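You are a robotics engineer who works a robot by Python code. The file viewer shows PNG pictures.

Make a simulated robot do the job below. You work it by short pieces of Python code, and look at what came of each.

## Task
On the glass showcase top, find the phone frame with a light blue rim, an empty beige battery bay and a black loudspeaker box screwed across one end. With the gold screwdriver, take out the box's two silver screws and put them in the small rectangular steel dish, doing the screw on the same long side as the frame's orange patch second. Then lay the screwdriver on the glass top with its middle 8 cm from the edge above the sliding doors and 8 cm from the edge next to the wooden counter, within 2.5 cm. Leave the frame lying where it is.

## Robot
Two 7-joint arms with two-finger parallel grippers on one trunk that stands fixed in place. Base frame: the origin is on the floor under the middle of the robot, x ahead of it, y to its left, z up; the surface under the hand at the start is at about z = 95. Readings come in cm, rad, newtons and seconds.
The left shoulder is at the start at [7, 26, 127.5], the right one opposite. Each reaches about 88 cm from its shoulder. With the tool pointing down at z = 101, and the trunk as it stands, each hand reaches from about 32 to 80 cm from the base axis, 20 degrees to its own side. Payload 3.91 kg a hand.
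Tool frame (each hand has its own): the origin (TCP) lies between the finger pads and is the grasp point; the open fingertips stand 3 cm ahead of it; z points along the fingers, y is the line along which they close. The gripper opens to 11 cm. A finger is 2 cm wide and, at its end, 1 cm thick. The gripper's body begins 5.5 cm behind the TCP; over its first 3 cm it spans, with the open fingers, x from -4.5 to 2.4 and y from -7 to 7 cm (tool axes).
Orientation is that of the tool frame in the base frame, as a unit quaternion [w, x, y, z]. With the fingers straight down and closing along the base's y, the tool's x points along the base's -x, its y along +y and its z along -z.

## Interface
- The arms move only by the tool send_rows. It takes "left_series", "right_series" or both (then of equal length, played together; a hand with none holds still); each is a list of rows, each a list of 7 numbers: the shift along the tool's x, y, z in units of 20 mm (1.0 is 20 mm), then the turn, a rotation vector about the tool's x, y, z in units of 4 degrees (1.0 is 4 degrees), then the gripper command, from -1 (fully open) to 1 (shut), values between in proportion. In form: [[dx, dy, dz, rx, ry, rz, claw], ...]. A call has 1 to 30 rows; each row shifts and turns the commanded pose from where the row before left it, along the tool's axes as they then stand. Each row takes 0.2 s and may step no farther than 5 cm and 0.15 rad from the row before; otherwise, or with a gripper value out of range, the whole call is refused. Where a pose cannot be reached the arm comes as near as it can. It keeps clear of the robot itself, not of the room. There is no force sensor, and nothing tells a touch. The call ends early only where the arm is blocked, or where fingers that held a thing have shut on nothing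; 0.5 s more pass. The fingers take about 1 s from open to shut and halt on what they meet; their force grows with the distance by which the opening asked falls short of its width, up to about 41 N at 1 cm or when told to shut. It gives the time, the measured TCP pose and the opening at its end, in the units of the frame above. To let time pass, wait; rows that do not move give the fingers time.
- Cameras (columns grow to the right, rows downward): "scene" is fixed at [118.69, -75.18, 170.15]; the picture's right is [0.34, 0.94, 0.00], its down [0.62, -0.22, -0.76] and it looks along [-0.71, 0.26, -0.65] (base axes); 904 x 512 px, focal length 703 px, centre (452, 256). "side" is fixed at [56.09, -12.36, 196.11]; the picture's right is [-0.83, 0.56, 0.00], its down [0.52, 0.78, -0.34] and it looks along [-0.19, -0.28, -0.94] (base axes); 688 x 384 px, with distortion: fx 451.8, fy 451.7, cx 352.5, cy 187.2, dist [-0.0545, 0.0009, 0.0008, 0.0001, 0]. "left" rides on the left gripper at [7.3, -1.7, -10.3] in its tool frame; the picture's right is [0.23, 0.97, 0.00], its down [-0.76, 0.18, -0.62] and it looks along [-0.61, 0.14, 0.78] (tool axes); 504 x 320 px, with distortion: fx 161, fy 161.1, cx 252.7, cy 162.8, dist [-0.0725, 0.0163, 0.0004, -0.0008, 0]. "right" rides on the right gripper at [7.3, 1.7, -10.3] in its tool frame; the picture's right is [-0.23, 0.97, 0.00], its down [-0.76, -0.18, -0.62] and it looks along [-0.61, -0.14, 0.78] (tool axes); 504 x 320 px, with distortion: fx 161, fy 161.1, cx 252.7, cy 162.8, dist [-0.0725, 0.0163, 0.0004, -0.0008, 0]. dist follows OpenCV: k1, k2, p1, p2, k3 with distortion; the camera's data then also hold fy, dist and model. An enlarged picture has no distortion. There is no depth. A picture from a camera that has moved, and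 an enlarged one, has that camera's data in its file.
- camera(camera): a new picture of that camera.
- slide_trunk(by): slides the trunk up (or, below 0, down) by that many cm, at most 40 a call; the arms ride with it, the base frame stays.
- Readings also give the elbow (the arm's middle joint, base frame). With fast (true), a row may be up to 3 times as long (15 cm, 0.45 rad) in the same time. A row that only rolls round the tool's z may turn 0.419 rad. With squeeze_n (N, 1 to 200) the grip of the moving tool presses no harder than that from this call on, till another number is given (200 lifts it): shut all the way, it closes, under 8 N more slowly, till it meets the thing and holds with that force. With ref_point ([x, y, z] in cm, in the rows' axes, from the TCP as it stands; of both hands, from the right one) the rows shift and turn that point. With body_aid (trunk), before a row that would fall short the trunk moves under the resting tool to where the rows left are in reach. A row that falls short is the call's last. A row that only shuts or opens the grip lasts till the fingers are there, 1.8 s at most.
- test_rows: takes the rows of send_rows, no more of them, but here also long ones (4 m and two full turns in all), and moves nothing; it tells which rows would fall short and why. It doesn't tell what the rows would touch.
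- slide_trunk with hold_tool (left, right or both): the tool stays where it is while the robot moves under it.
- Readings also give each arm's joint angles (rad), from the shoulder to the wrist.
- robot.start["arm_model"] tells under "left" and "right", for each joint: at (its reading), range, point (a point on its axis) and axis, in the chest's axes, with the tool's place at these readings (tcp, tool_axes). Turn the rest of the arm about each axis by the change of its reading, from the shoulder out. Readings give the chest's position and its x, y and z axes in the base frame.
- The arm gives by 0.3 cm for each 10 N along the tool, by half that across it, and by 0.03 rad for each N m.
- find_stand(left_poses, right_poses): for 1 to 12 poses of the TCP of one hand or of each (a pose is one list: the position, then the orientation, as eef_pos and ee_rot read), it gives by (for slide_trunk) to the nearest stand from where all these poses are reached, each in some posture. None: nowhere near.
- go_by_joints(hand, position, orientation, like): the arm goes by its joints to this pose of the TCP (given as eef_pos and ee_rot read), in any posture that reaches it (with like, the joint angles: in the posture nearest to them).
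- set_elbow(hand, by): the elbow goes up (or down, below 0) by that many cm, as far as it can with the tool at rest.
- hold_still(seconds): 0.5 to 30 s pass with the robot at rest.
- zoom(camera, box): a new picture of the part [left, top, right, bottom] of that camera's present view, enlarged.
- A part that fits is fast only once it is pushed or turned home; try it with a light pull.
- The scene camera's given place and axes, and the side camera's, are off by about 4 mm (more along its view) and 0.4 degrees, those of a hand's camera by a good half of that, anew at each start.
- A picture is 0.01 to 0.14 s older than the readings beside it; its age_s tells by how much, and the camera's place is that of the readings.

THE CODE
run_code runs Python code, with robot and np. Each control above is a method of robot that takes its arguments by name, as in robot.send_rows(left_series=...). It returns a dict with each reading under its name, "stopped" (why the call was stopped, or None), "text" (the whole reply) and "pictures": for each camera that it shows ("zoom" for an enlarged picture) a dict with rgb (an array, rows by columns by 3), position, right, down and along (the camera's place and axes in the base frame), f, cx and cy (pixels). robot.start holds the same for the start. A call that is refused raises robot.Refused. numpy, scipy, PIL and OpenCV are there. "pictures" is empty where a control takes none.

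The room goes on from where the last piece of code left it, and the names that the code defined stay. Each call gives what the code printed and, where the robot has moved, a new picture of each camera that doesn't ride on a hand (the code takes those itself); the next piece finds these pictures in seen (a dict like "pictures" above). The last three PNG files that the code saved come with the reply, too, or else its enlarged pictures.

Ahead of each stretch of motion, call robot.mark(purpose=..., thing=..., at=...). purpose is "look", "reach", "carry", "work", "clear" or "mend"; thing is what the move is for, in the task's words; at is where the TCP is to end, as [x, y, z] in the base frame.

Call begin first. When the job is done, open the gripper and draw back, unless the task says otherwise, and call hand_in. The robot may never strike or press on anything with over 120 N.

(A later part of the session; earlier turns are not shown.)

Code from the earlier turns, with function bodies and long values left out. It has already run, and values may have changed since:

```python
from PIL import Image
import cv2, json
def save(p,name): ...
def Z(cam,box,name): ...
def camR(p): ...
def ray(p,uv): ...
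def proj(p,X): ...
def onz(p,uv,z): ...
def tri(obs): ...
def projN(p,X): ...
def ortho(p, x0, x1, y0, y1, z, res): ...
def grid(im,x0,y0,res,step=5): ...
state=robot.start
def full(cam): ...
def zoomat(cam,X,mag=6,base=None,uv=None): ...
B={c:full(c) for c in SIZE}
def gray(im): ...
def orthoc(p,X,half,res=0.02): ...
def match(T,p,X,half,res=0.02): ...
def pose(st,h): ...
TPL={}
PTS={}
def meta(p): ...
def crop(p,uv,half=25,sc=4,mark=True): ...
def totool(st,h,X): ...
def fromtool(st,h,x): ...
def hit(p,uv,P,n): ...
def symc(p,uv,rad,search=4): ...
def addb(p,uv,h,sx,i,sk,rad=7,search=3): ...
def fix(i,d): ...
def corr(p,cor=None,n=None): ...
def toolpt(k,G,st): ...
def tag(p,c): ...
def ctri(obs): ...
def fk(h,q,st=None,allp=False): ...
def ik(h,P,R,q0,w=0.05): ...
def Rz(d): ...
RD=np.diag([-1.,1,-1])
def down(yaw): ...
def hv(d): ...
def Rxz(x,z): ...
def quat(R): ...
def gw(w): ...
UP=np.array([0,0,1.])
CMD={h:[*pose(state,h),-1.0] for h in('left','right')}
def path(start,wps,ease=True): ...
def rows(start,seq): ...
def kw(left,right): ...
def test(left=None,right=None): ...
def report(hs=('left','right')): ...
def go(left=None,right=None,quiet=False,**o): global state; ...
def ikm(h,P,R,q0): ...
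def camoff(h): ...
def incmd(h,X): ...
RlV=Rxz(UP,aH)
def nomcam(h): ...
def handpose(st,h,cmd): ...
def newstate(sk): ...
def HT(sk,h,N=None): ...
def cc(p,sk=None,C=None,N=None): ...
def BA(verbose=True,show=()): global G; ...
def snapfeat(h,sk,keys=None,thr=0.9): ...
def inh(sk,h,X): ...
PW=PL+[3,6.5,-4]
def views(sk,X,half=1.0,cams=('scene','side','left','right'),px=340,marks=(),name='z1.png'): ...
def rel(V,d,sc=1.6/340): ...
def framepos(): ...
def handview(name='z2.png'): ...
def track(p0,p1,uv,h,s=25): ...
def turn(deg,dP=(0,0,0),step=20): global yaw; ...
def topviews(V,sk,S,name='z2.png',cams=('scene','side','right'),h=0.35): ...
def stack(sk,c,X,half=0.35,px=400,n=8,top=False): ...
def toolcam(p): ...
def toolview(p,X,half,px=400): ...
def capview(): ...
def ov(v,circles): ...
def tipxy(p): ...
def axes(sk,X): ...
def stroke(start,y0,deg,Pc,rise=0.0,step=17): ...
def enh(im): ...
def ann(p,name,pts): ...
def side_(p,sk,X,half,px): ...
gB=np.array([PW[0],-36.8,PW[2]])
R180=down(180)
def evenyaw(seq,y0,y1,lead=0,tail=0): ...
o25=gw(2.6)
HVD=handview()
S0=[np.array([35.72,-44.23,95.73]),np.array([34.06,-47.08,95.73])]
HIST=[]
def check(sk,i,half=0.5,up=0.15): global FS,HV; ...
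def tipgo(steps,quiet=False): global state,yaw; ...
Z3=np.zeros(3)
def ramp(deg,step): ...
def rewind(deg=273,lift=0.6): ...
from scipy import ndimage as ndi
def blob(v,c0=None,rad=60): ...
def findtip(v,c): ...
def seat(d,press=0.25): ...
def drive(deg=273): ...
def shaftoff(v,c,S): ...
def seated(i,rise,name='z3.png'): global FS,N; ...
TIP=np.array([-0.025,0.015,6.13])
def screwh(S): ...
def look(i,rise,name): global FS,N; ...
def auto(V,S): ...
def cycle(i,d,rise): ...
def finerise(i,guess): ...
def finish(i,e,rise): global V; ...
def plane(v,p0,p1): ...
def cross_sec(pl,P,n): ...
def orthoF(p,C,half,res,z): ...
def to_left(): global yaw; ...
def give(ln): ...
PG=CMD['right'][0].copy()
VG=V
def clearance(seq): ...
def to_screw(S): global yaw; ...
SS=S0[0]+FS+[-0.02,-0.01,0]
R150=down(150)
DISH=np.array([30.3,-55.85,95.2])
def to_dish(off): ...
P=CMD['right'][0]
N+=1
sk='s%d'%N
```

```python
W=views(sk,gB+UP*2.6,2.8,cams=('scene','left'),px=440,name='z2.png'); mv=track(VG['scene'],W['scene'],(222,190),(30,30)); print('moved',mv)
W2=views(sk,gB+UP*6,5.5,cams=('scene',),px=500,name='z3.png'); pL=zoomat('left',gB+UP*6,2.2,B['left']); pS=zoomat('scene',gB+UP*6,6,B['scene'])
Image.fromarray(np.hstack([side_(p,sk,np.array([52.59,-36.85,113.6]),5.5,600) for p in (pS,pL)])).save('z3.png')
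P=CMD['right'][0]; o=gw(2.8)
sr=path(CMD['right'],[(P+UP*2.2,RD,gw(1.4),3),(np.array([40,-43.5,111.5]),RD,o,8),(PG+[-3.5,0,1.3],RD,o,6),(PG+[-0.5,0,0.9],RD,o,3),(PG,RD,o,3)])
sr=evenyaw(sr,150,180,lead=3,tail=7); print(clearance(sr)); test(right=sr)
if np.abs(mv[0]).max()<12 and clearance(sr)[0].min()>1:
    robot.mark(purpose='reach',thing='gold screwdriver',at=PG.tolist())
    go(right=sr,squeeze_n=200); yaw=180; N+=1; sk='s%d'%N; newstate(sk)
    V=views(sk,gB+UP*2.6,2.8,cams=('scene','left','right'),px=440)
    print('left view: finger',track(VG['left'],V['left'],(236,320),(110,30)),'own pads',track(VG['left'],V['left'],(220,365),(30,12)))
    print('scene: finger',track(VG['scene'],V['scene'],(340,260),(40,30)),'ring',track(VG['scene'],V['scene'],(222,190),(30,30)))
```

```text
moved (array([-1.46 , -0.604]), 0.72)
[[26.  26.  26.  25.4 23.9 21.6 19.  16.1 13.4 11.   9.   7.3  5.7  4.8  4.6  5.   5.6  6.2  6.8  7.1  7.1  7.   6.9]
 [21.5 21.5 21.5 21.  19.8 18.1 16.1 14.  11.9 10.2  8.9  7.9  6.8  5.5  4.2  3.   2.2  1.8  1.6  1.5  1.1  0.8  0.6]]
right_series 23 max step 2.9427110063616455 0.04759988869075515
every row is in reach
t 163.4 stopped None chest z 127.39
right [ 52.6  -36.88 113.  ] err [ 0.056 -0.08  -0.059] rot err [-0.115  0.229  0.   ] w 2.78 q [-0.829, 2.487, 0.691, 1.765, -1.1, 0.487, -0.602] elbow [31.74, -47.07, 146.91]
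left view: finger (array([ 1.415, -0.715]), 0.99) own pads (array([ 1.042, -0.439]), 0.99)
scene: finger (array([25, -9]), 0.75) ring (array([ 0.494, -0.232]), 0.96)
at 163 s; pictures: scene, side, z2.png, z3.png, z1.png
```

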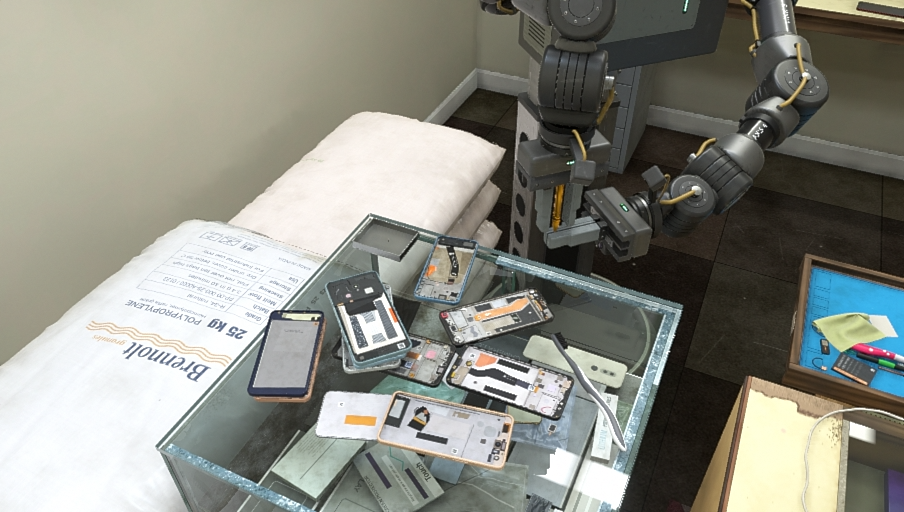

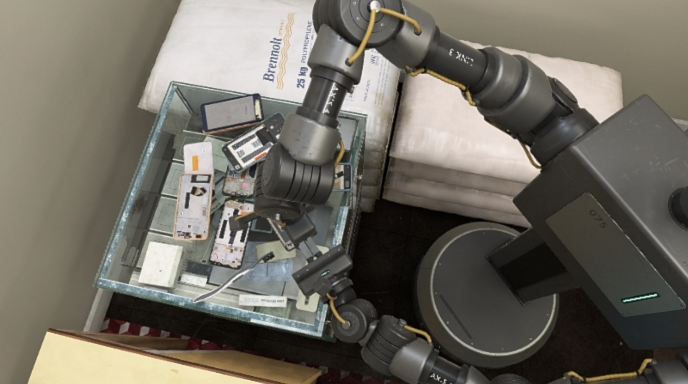

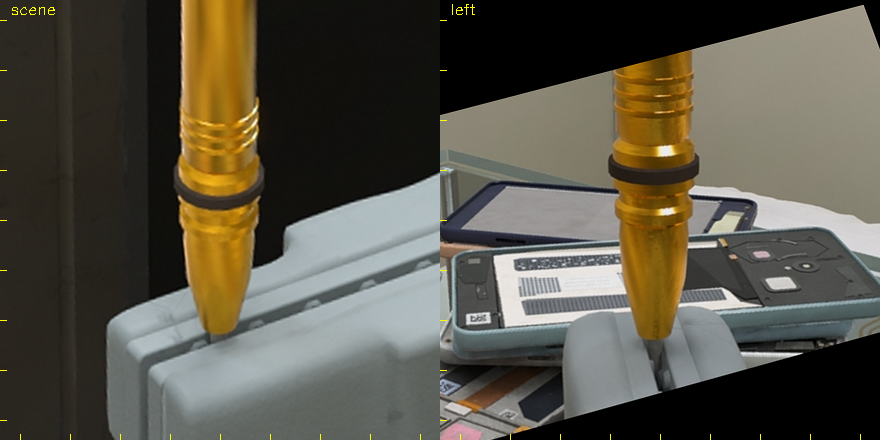

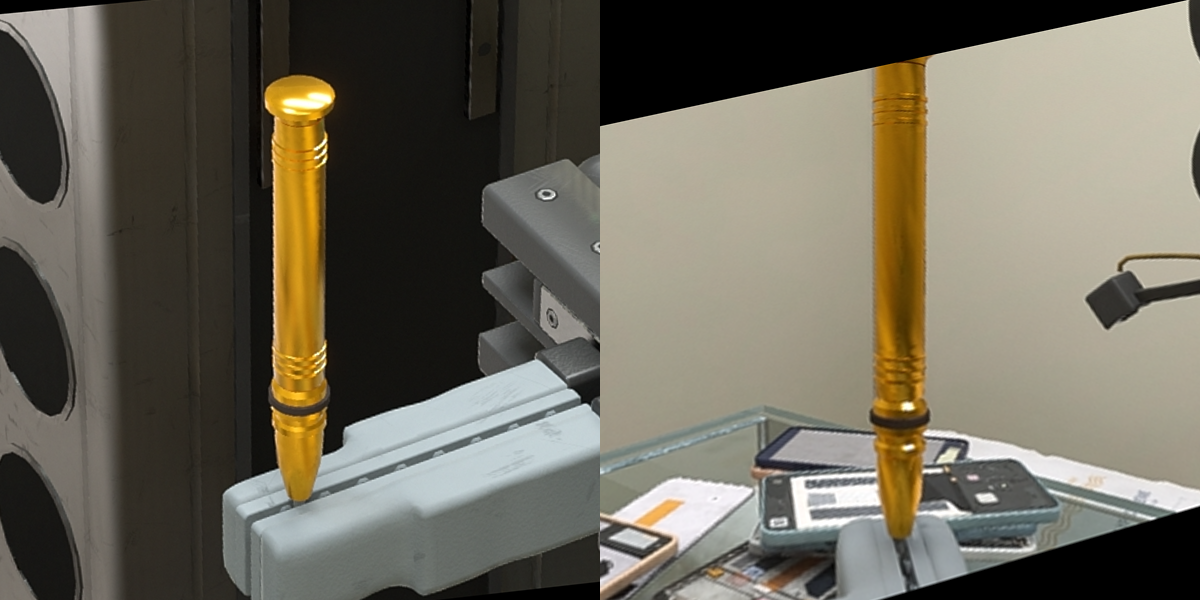

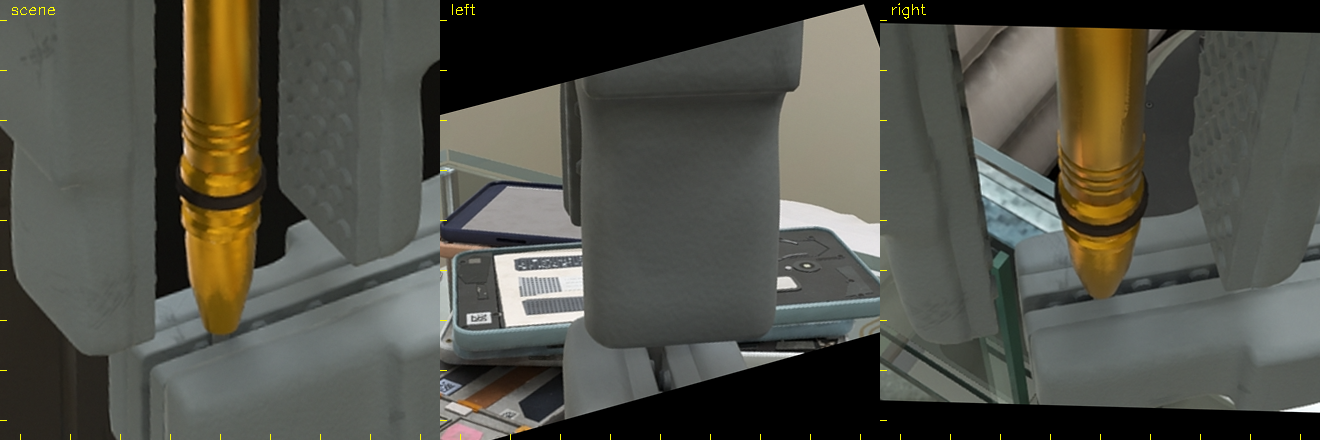

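```python
P=PG-UP*0.17
go(right=[(P,R180,gw(2.1)),(P,R180,gw(1.7)),(P,R180,1.0)]); report(['left']); N+=1; sk='s%d'%N; newstate(sk)
CUR=1; FS=np.array([-0.2,0.14,0]); p,FS=screwh(None); print(FS, S0[1]+FS)
HV=handview()
Image.fromarray(np.hstack([ov(toolview(p_,[0,0,3],1.8,500),[((0,0,1.45),.55),((0,0,3.85),.24)]) for p_ in (HVD,HV)])).save('z2.png')
V=views(sk,S0[1]+FS,0.8,marks=[S0[1]+FS],cams=('scene','side','left'))
```

```text
t 164.4 stopped None chest z 127.39
right [ 52.67 -36.88 112.72] err [ 0.126 -0.08  -0.169] rot err [-0.115  0.     0.   ] w 0.92 q [-0.833, 2.487, 0.691, 1.766, -1.096, 0.483, -0.599] elbow [31.67, -47.53, 146.74]
t 164.4 stopped None chest z 127.39
left [ 52.53 -35.11 107.81] err [-0.089 -0.176 -0.133] rot err [ 0.     0.    -0.229] w 0.07 q [1.159, -0.309, -1.55, 0.874, -0.023, 0.389, -1.998] elbow [39.5, 11.43, 113.38]
[-0.332  0.184  0.   ] [ 33.728 -46.896  95.73 ]
at 164 s; pictures: scene, side, z2.png, z1.png
```

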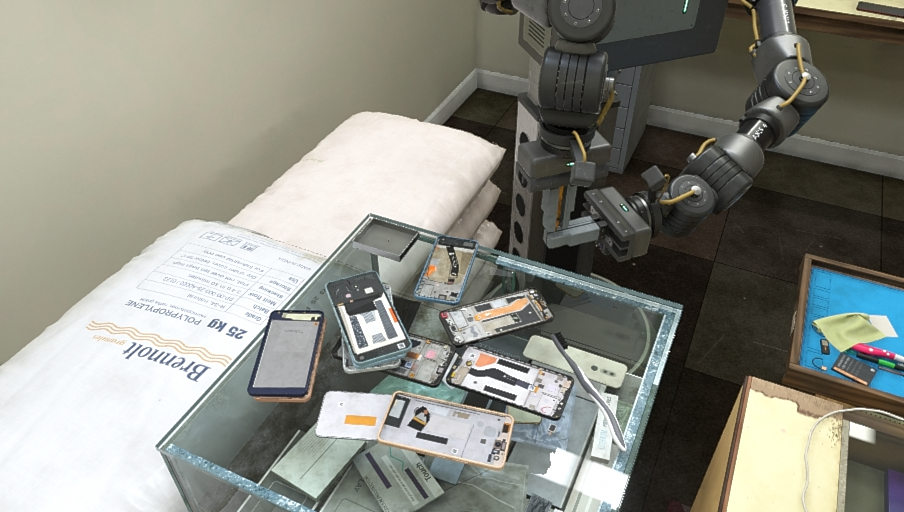

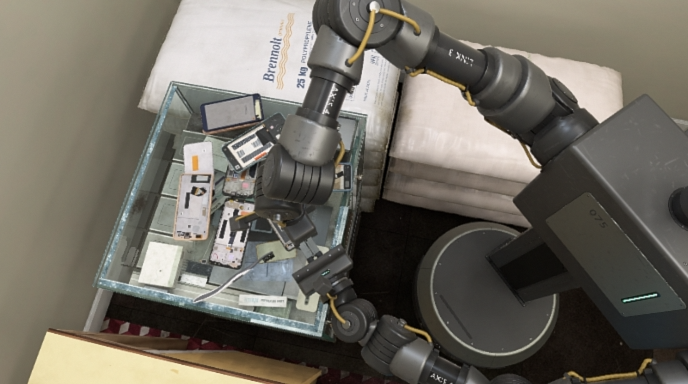

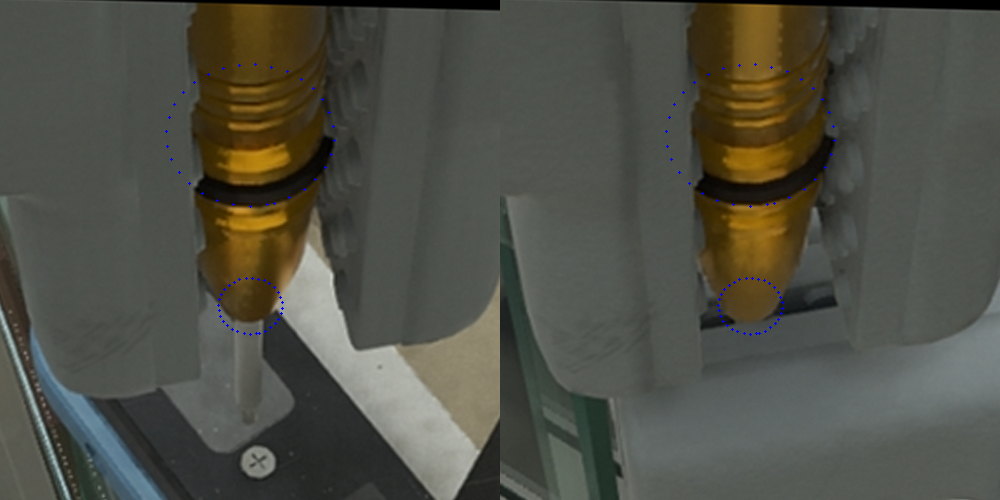

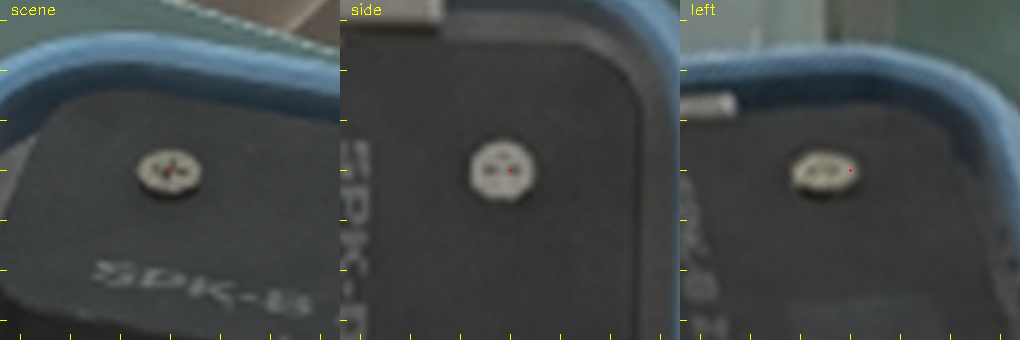

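```python
S=S0[1]+FS; PLn=CMD['left'][0]; P=CMD['right'][0]
sl=[(PLn,RlV,o25)]*3+path((PLn,RlV,o25),[(PW,RlV,o25,6)])
PH=S+[-0.05,-0.06,0.65]-down(33)@TIP
sr=[(P,R180,1.0)]*5+path(CMD['right'],[(P+[-0.3,-1.0,0],R180,1.0,2),(PH+[1.2,0.6,1.5],R180,1.0,15),(PH,R180,1.0,4)])
sr=evenyaw(sr,180,33,lead=5)
test(left=sl,right=sr)
robot.mark(purpose='carry',thing='gold screwdriver to the second silver screw',at=(S+UP*6.0).tolist())
go(left=sl,right=sr); yaw=33
V,r_,sb=look(1,0.05,'z1.png'); framepos(); d=auto(V,S0[1]+FS)
```

```text
left_series 26 max step 1.2028750541933853 6.123233995736766e-17
right_series 26 max step 1.8795888709082846 0.13503336844377237
every row is in reach
t 170.4 stopped None chest z 127.55
left [ 52.5  -30.18 108.05] err [-0.014 -0.24  -0.029] rot err [-0.     0.115 -0.344] w 2.55 q [1.157, -0.145, -1.55, 1.11, -0.024, 0.319, -1.995] elbow [41.02, 17.49, 113.04]
right [ 33.6  -47.09 102.36] err [-0.065 -0.108 -0.15 ] rot err [ 0.142 -0.077 -0.117] w 0.92 q [-0.607, 1.887, 0.412, 2.292, -1.234, 0.052, 1.883] elbow [16.66, -61.54, 136.43]
frame [('sub', [-0.317, -0.043], 0.97), ('dot1', [-0.525, -0.584], 1.0)]
scene tip [203  45] 0.68 screw [169 218] 71 | weak
at 170 s; pictures: scene, side, z1.png
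```

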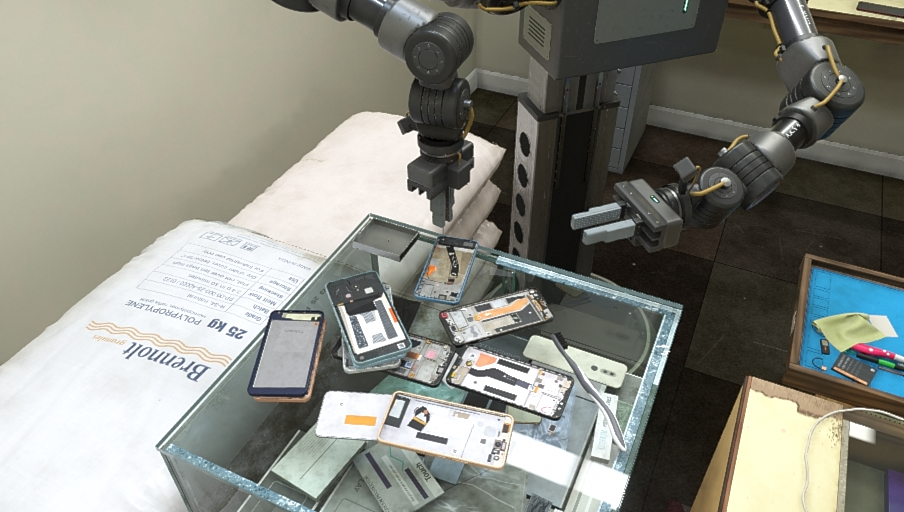

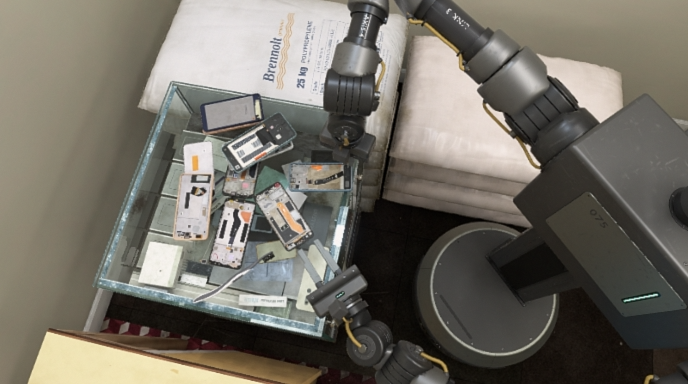

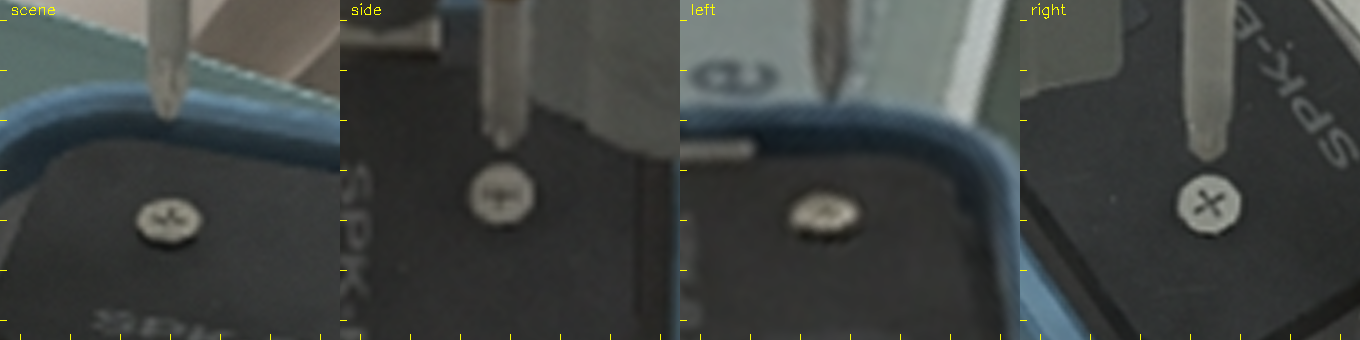

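```python
d=rel(V,{'scene':((167,119),(169,220)),'side':((163,148),(162,193)),'left':((150,105),(145,213)),'right':((188,159),(190,203))})
robot.mark(purpose='work',thing='second silver screw',at=(CMD['right'][0]-d-UP*0.27).tolist())
s=seat(d*[0.85,0.85,1],0.27); tipgo(s); N+=1; HIST.clear(); check('s%d'%N,1)
```

```text
rel [-0.025  0.002  0.577] res [ 0.004  0.015  0.017 -0.019 -0.003  0.001 -0.002 -0.014]
t 171.5 stopped None chest z 127.62
right [ 33.73 -46.91 101.68] err [0.044 0.074 0.017] rot err [ 0.033 -0.11   0.102] w 0.92 q [-0.634, 1.89, 0.408, 2.286, -1.213, 0.033, 1.88] elbow [17.15, -61.22, 136.15]
tip cmd [ 33.699 -46.957  95.533]
frame [('sub', [-0.311, -0.034], 0.97), ('dot1', [-0.523, -0.579], 1.0)]
box shift [-0.327  0.192  0.   ] yaw 33
at 172 s; pictures: scene, side, z1.png
```

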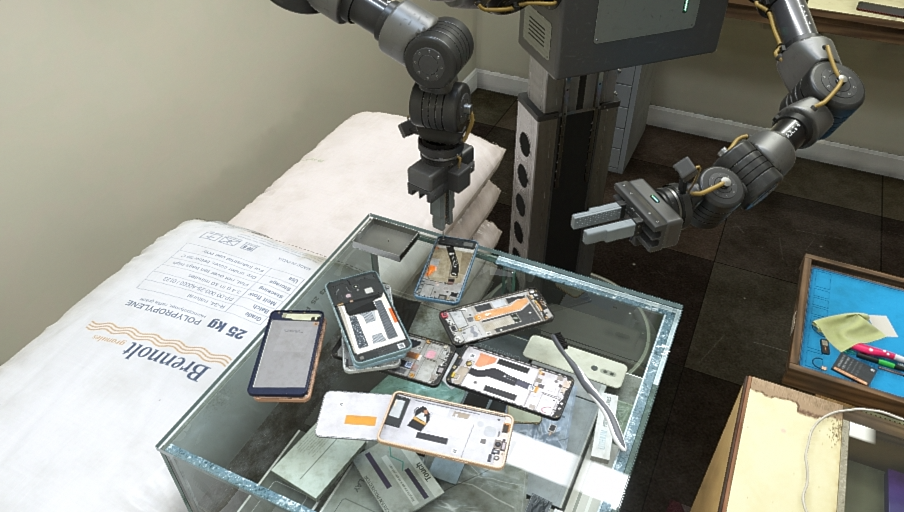

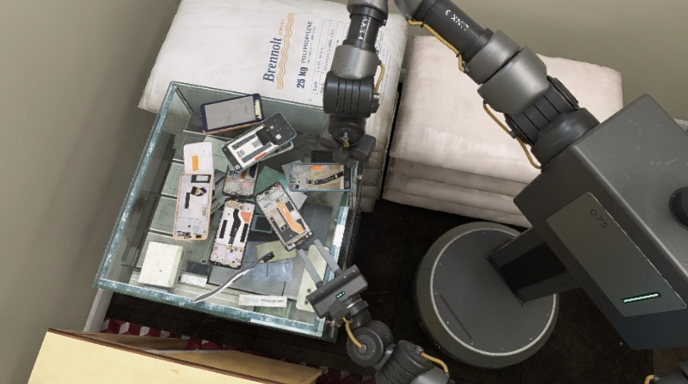

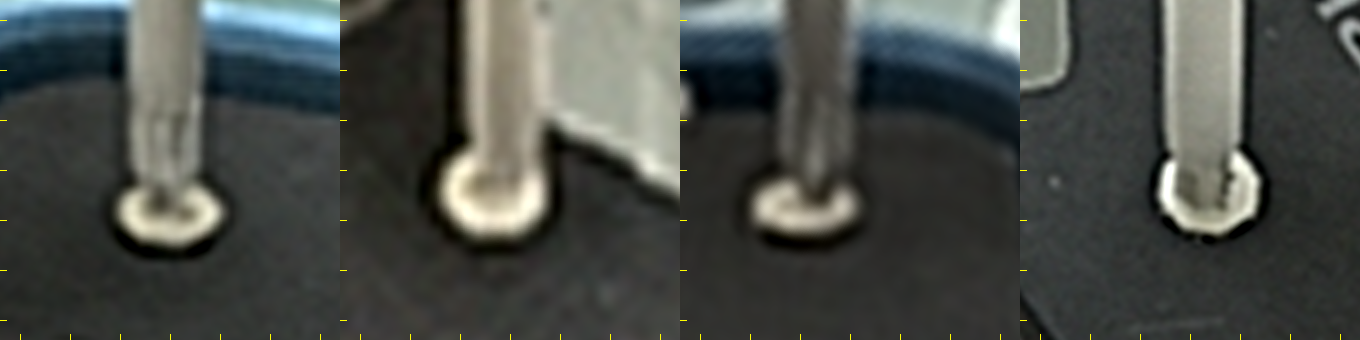

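```python
tipgo([(np.array([0.01,0,-0.08]),1)]+[(Z3,a) for a in (3,5,7,8,8,8,6)]); F0=FS.copy(); N+=1; check('s%d'%N,1)
def fpos():
    T,hh=TPL['dot1']; p=zoomat('scene',PTS['dot1'],6,B['scene']); return (match(T,cc(p),PTS['dot1'],hh+1.2)[2]-PTS['dot1'])[:2]
if np.linalg.norm(fpos()-[-0.523,-0.579])<0.25:
    tipgo(ramp(306-yaw,17)); N+=1; check('s%d'%N,1); Image.fromarray(np.vstack(HIST[-2:])).save('z1.png')
    tipgo(rewind()); V,r_,sb=look(1,0.02,'z2.png'); print('rise',finerise(1,0.02))
```

```text
t 173.5 stopped None chest z 127.48
right [ 33.77 -46.92 101.68] err [0.051 0.065 0.097] rot err [-0.031 -0.323 -0.284] w 0.92 q [-0.628, 1.897, 0.401, 2.288, -1.21, 0.031, 1.084] elbow [17.23, -61.63, 136.31]
tip cmd [ 33.709 -46.957  95.453]
frame [('sub', [-0.308, -0.028], 0.96), ('dot1', [-0.518, -0.571], 0.99)]
box shift [-0.318  0.191  0.   ] yaw 79
t 177.0 stopped None chest z 127.48
right [ 33.78 -46.8  101.76] err [0.098 0.146 0.177] rot err [ 0.152 -0.206 -0.412] w 0.92 q [-0.632, 1.894, 0.403, 2.286, -1.204, 0.033, -2.88] elbow [17.2, -61.57, 136.93]
tip cmd [ 33.709 -46.957  95.453]
frame [('sub', [-0.309, -0.017], 0.97), ('dot1', [-0.522, -0.563], 1.0)]
box shift [-0.325  0.212  0.   ] yaw 306.00000000000006
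t 180.6 stopped None chest z 127.52
right [ 33.65 -47.   102.13] err [-0.046 -0.016 -0.053] rot err [-0.187 -0.175 -0.227] w 0.92 q [-0.634, 1.887, 0.431, 2.295, -1.236, 0.038, 1.892] elbow [16.99, -61.71, 136.36]
tip cmd [ 33.709 -46.957  96.053]
rise 0.03228689909384119
at 181 s; pictures: scene, side, z1.png, z2.png
```

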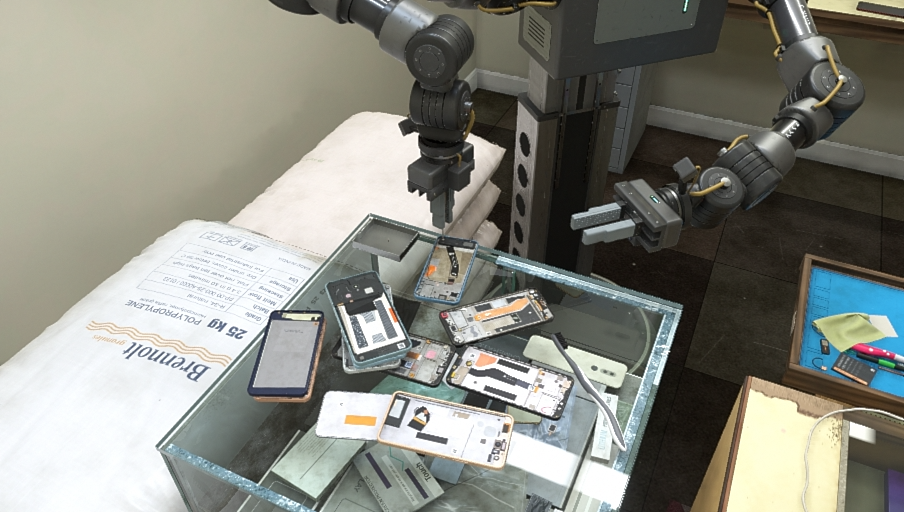

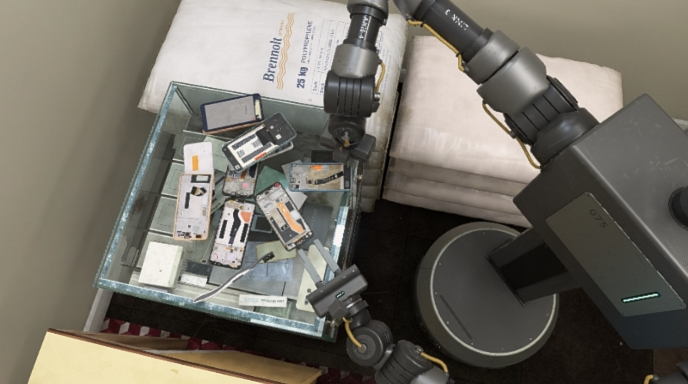

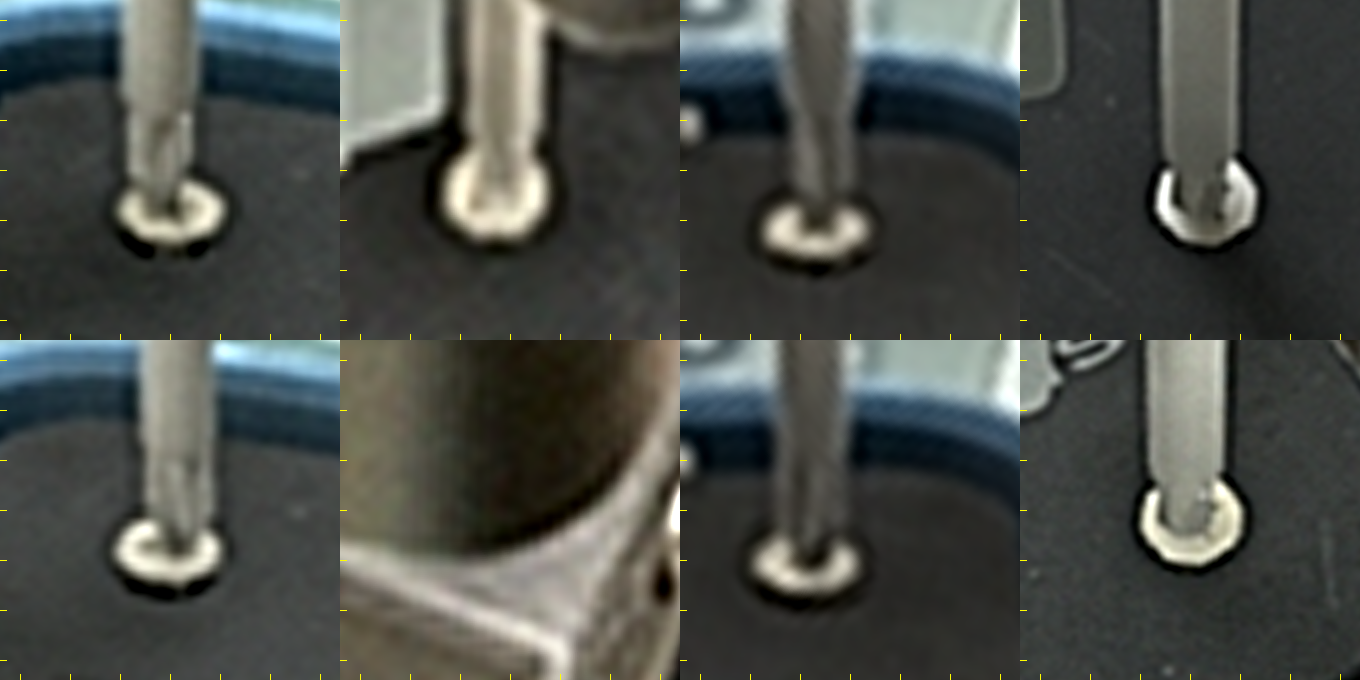

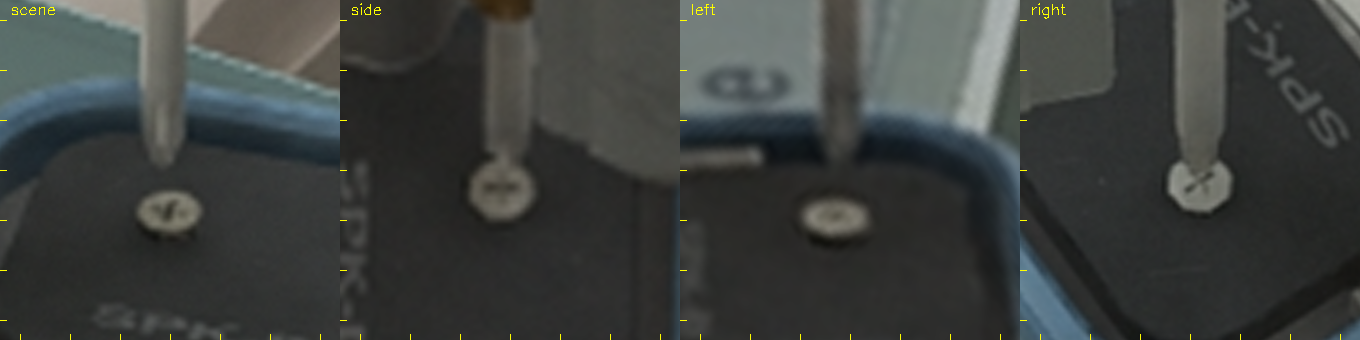

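```python
def lateral(V,S,hover):
    bands={'scene':(-92,-72) if hover else (-60,-34),'side':(-62,-42),'right':(-100,-60)}; A=[];bb=[]
    for c,(v0,v1) in bands.items():
        v=V[c]; b_,sb=blob(v,proj(v,S),45); g=cv2.GaussianBlur(v['rgb'][...,0].astype(np.float32),(0,0),1.5)
        gr=np.gradient(g[b_[1]+v0:b_[1]+v1].mean(0)); xs=np.arange(b_[0]-42,b_[0]+43)
        sc=np.array([max(gr[x-w]-gr[x+w]+min(gr[x-w],-gr[x+w]) for w in range(16,26)) for x in xs]); A.append(v['right'][:2]); bb.append((xs[np.argmax(ndi.gaussian_filter1d(sc,1.5))]-b_[0])*1.6/340)
    e=np.linalg.lstsq(np.array(A),np.array(bb),rcond=None)[0]; r=np.abs(np.array(A)@e-bb).max(); print('hover' if hover else 'seat',e,'res',round(r,3)); return e,r
def tipz(): return (CMD['right'][0]+down(yaw)@TIP)[2]
def cycle2(rise,last=False):
    global V
    e,r=lateral(V,S0[1]+FS+UP*rise,True)
    if r>0.025 or np.linalg.norm(e)>0.2: print('CHECK HOVER'); return None
    tipgo(seat(np.array([*(e*0.8),tipz()-(95.50+rise)]),0),quiet=True); W,_,_=look(1,rise,'z3.png'); e,r=lateral(W,S0[1]+FS+UP*rise,False)
    if r>0.025 or np.linalg.norm(e)>0.075: print('CHECK SEAT'); return None
    return finish2(e,rise,last)
def finish2(e,rise,last=False):
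    global V
    dr=drive(); e3=np.array([*e,0]); dr[0]=(-e3*0.4,dr[0][1]); dr[1]=(-e3*0.3,dr[1][1]); rise+=0.0225
    tipgo(dr,quiet=True); look(1,rise,'z1.png'); print('z err',round(state['right_eef_pos'][2]-CMD['right'][0][2],2))
    tipgo([(UP*z,0) for z in(.2,.28,.17)] if last else rewind(lift=0.62),quiet=True); V,_,_=look(1,rise,'z2.png'); r3=finerise(1,rise); print('rise',round(r3,3),'box',FS,'frame',fpos()); return r3
rise=0.025; NS=1
for k in range(2):
    r3=cycle2(rise)
    if r3 is None: break
    NS+=1; ok=r3-rise>0.008; rise=r3
    if not ok: break
print(NS)
```

```text
hover [-0.042 -0.018] res 0.004
seat [-0.007  0.031] res 0.006
z err 0.23
rise 0.054 box [-0.339  0.164  0.   ] frame [-0.52  -0.568]
hover [-0.003 -0.039] res 0.007
seat [-0.023  0.032] res 0.001
z err 0.13
rise 0.082 box [-0.316  0.15   0.   ] frame [-0.497 -0.584]
3
at 199 s; pictures: scene, side, z3.png, z1.png, z2.png
```

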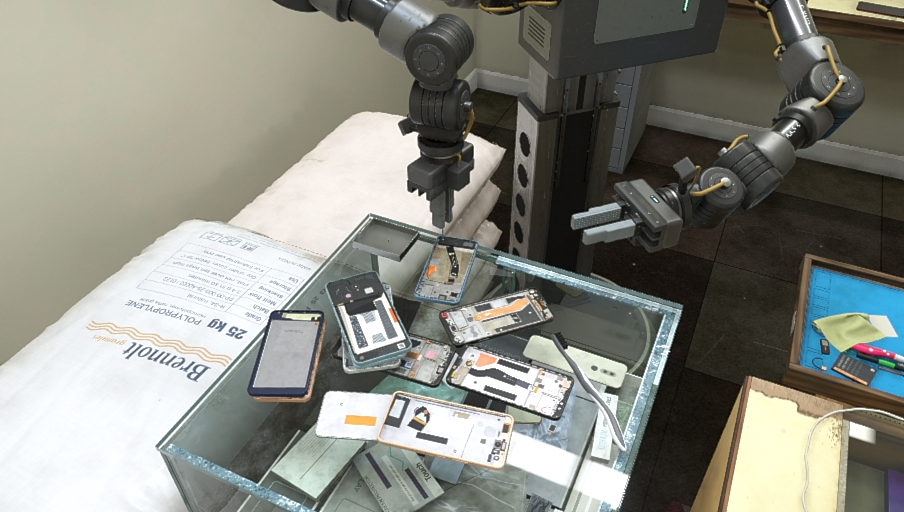

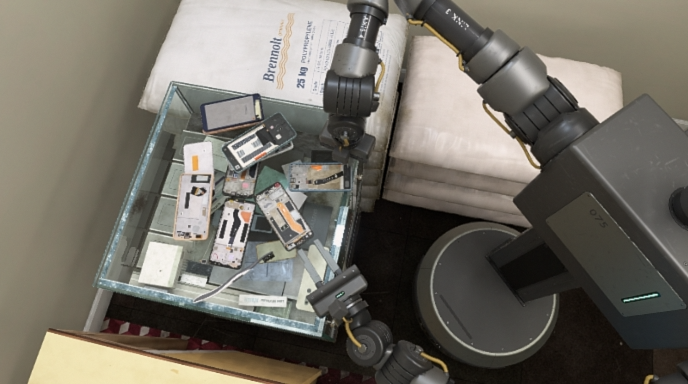

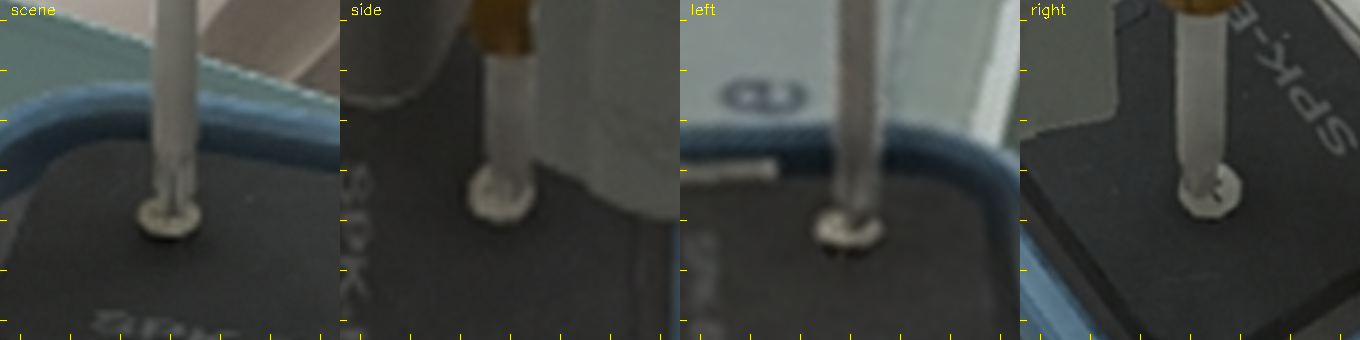

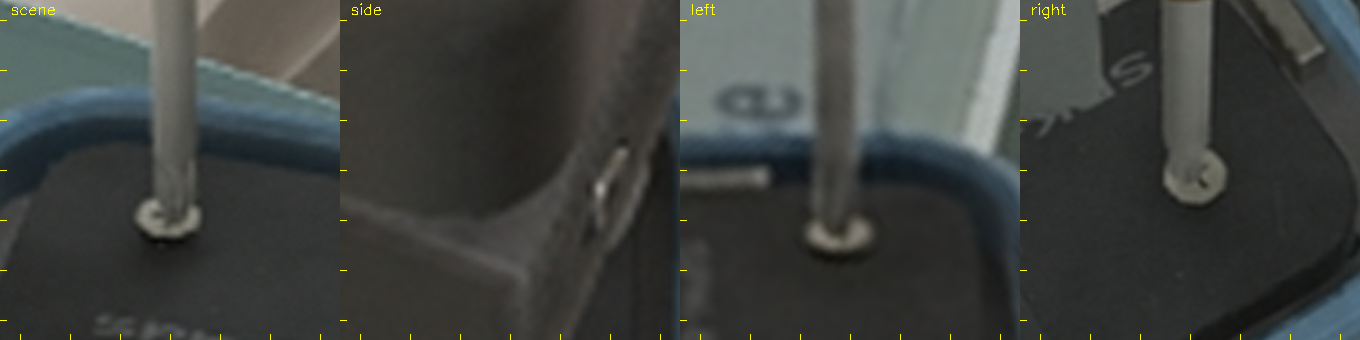

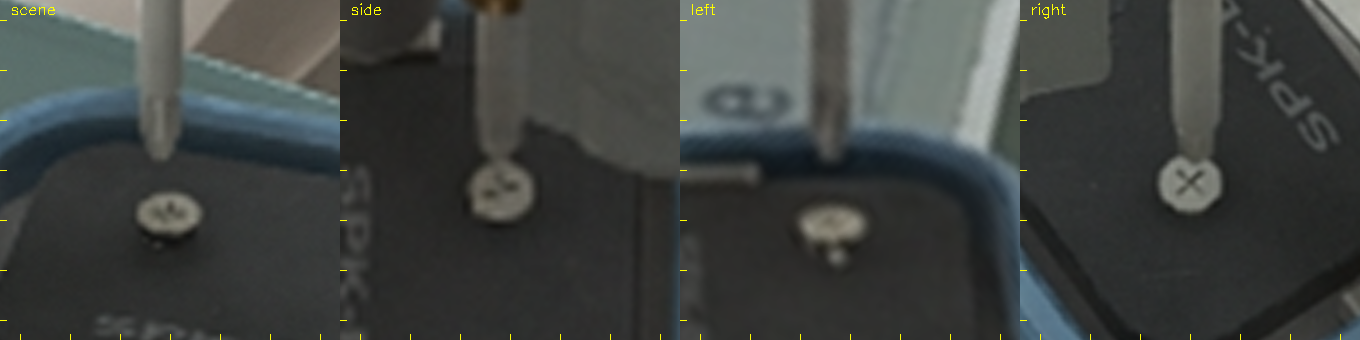

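```python
for k in range(3):
    r3=cycle2(rise)
    if r3 is None: break
    NS+=1; ok=r3-rise>0.008; rise=r3
    if not ok: break
print(NS)
```

```text
hover [-0.012 -0.036] res 0.0
seat [0.015 0.038] res 0.002
z err 0.14
rise 0.105 box [-0.304  0.238  0.   ] frame [-0.499 -0.533]
hover [ 0.03  -0.049] res 0.0
seat [ 0.002 -0.063] res 0.003
z err 0.12
rise 0.127 box [-0.346  0.207  0.   ] frame [-0.518 -0.503]
hover [0.008 0.036] res 0.002
seat [ 0.026 -0.004] res 0.001
z err 0.15
rise 0.15 box [-0.34   0.233  0.   ] frame [-0.517 -0.488]
6
at 226 s; pictures: scene, side, z3.png, z1.png, z2.png
```

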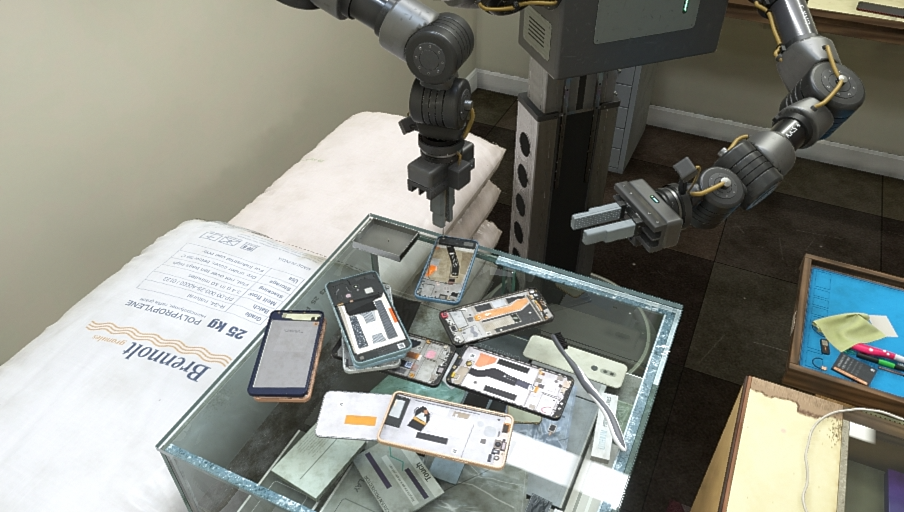

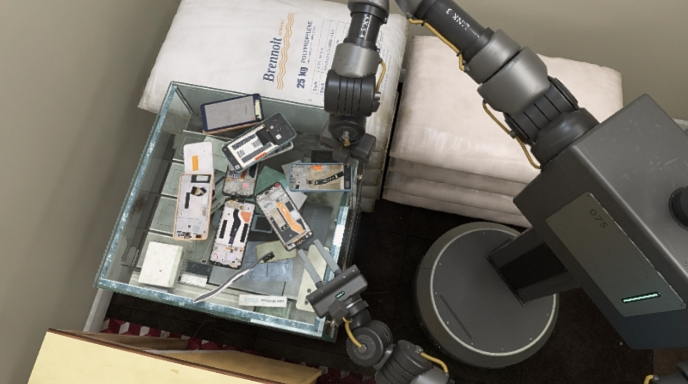

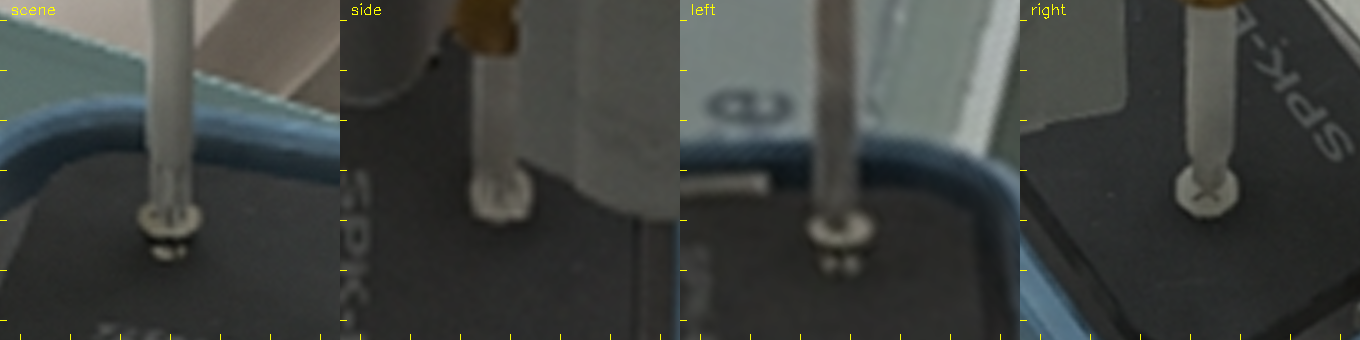

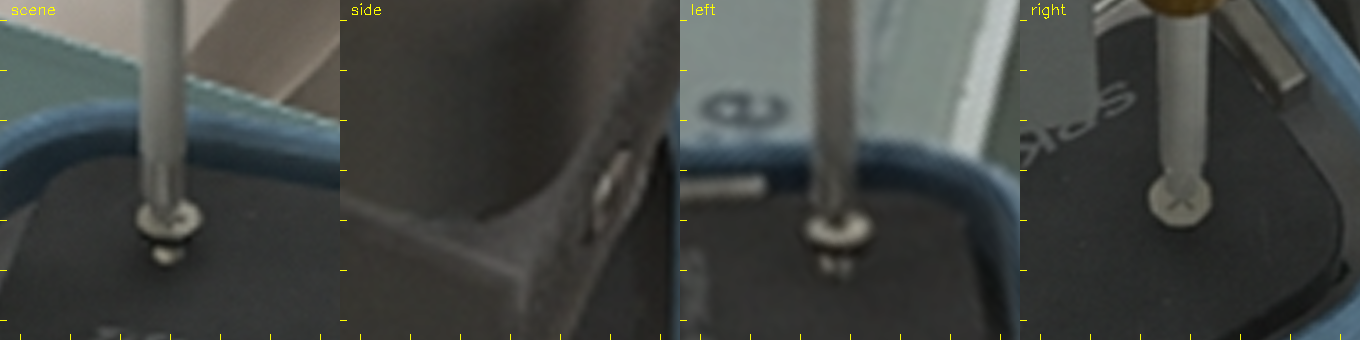

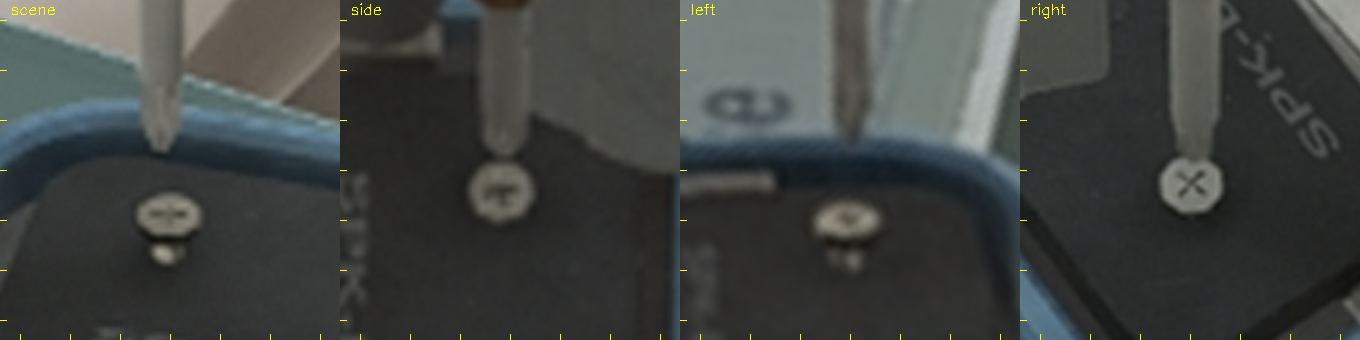

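```python
def fine(i,cams=('scene','side','left','right')):
    return np.hstack([stack('s%d'%N,c,S0[i]+FS+UP*0.1,0.4,340,10) for c in cams])
K6=fine(1)
r3=cycle2(rise,last=True)
if r3 is not None:
    K7=fine(1); Image.fromarray(np.vstack([K6,K7])).save('z2.png')
```

```text
hover [-0.041 -0.033] res 0.003
seat [-0.037  0.013] res 0.007
z err 0.17
rise 0.148 box [-0.278  0.265  0.   ] frame [-0.456 -0.469]
at 232 s; pictures: scene, side, z3.png, z1.png, z2.png
```

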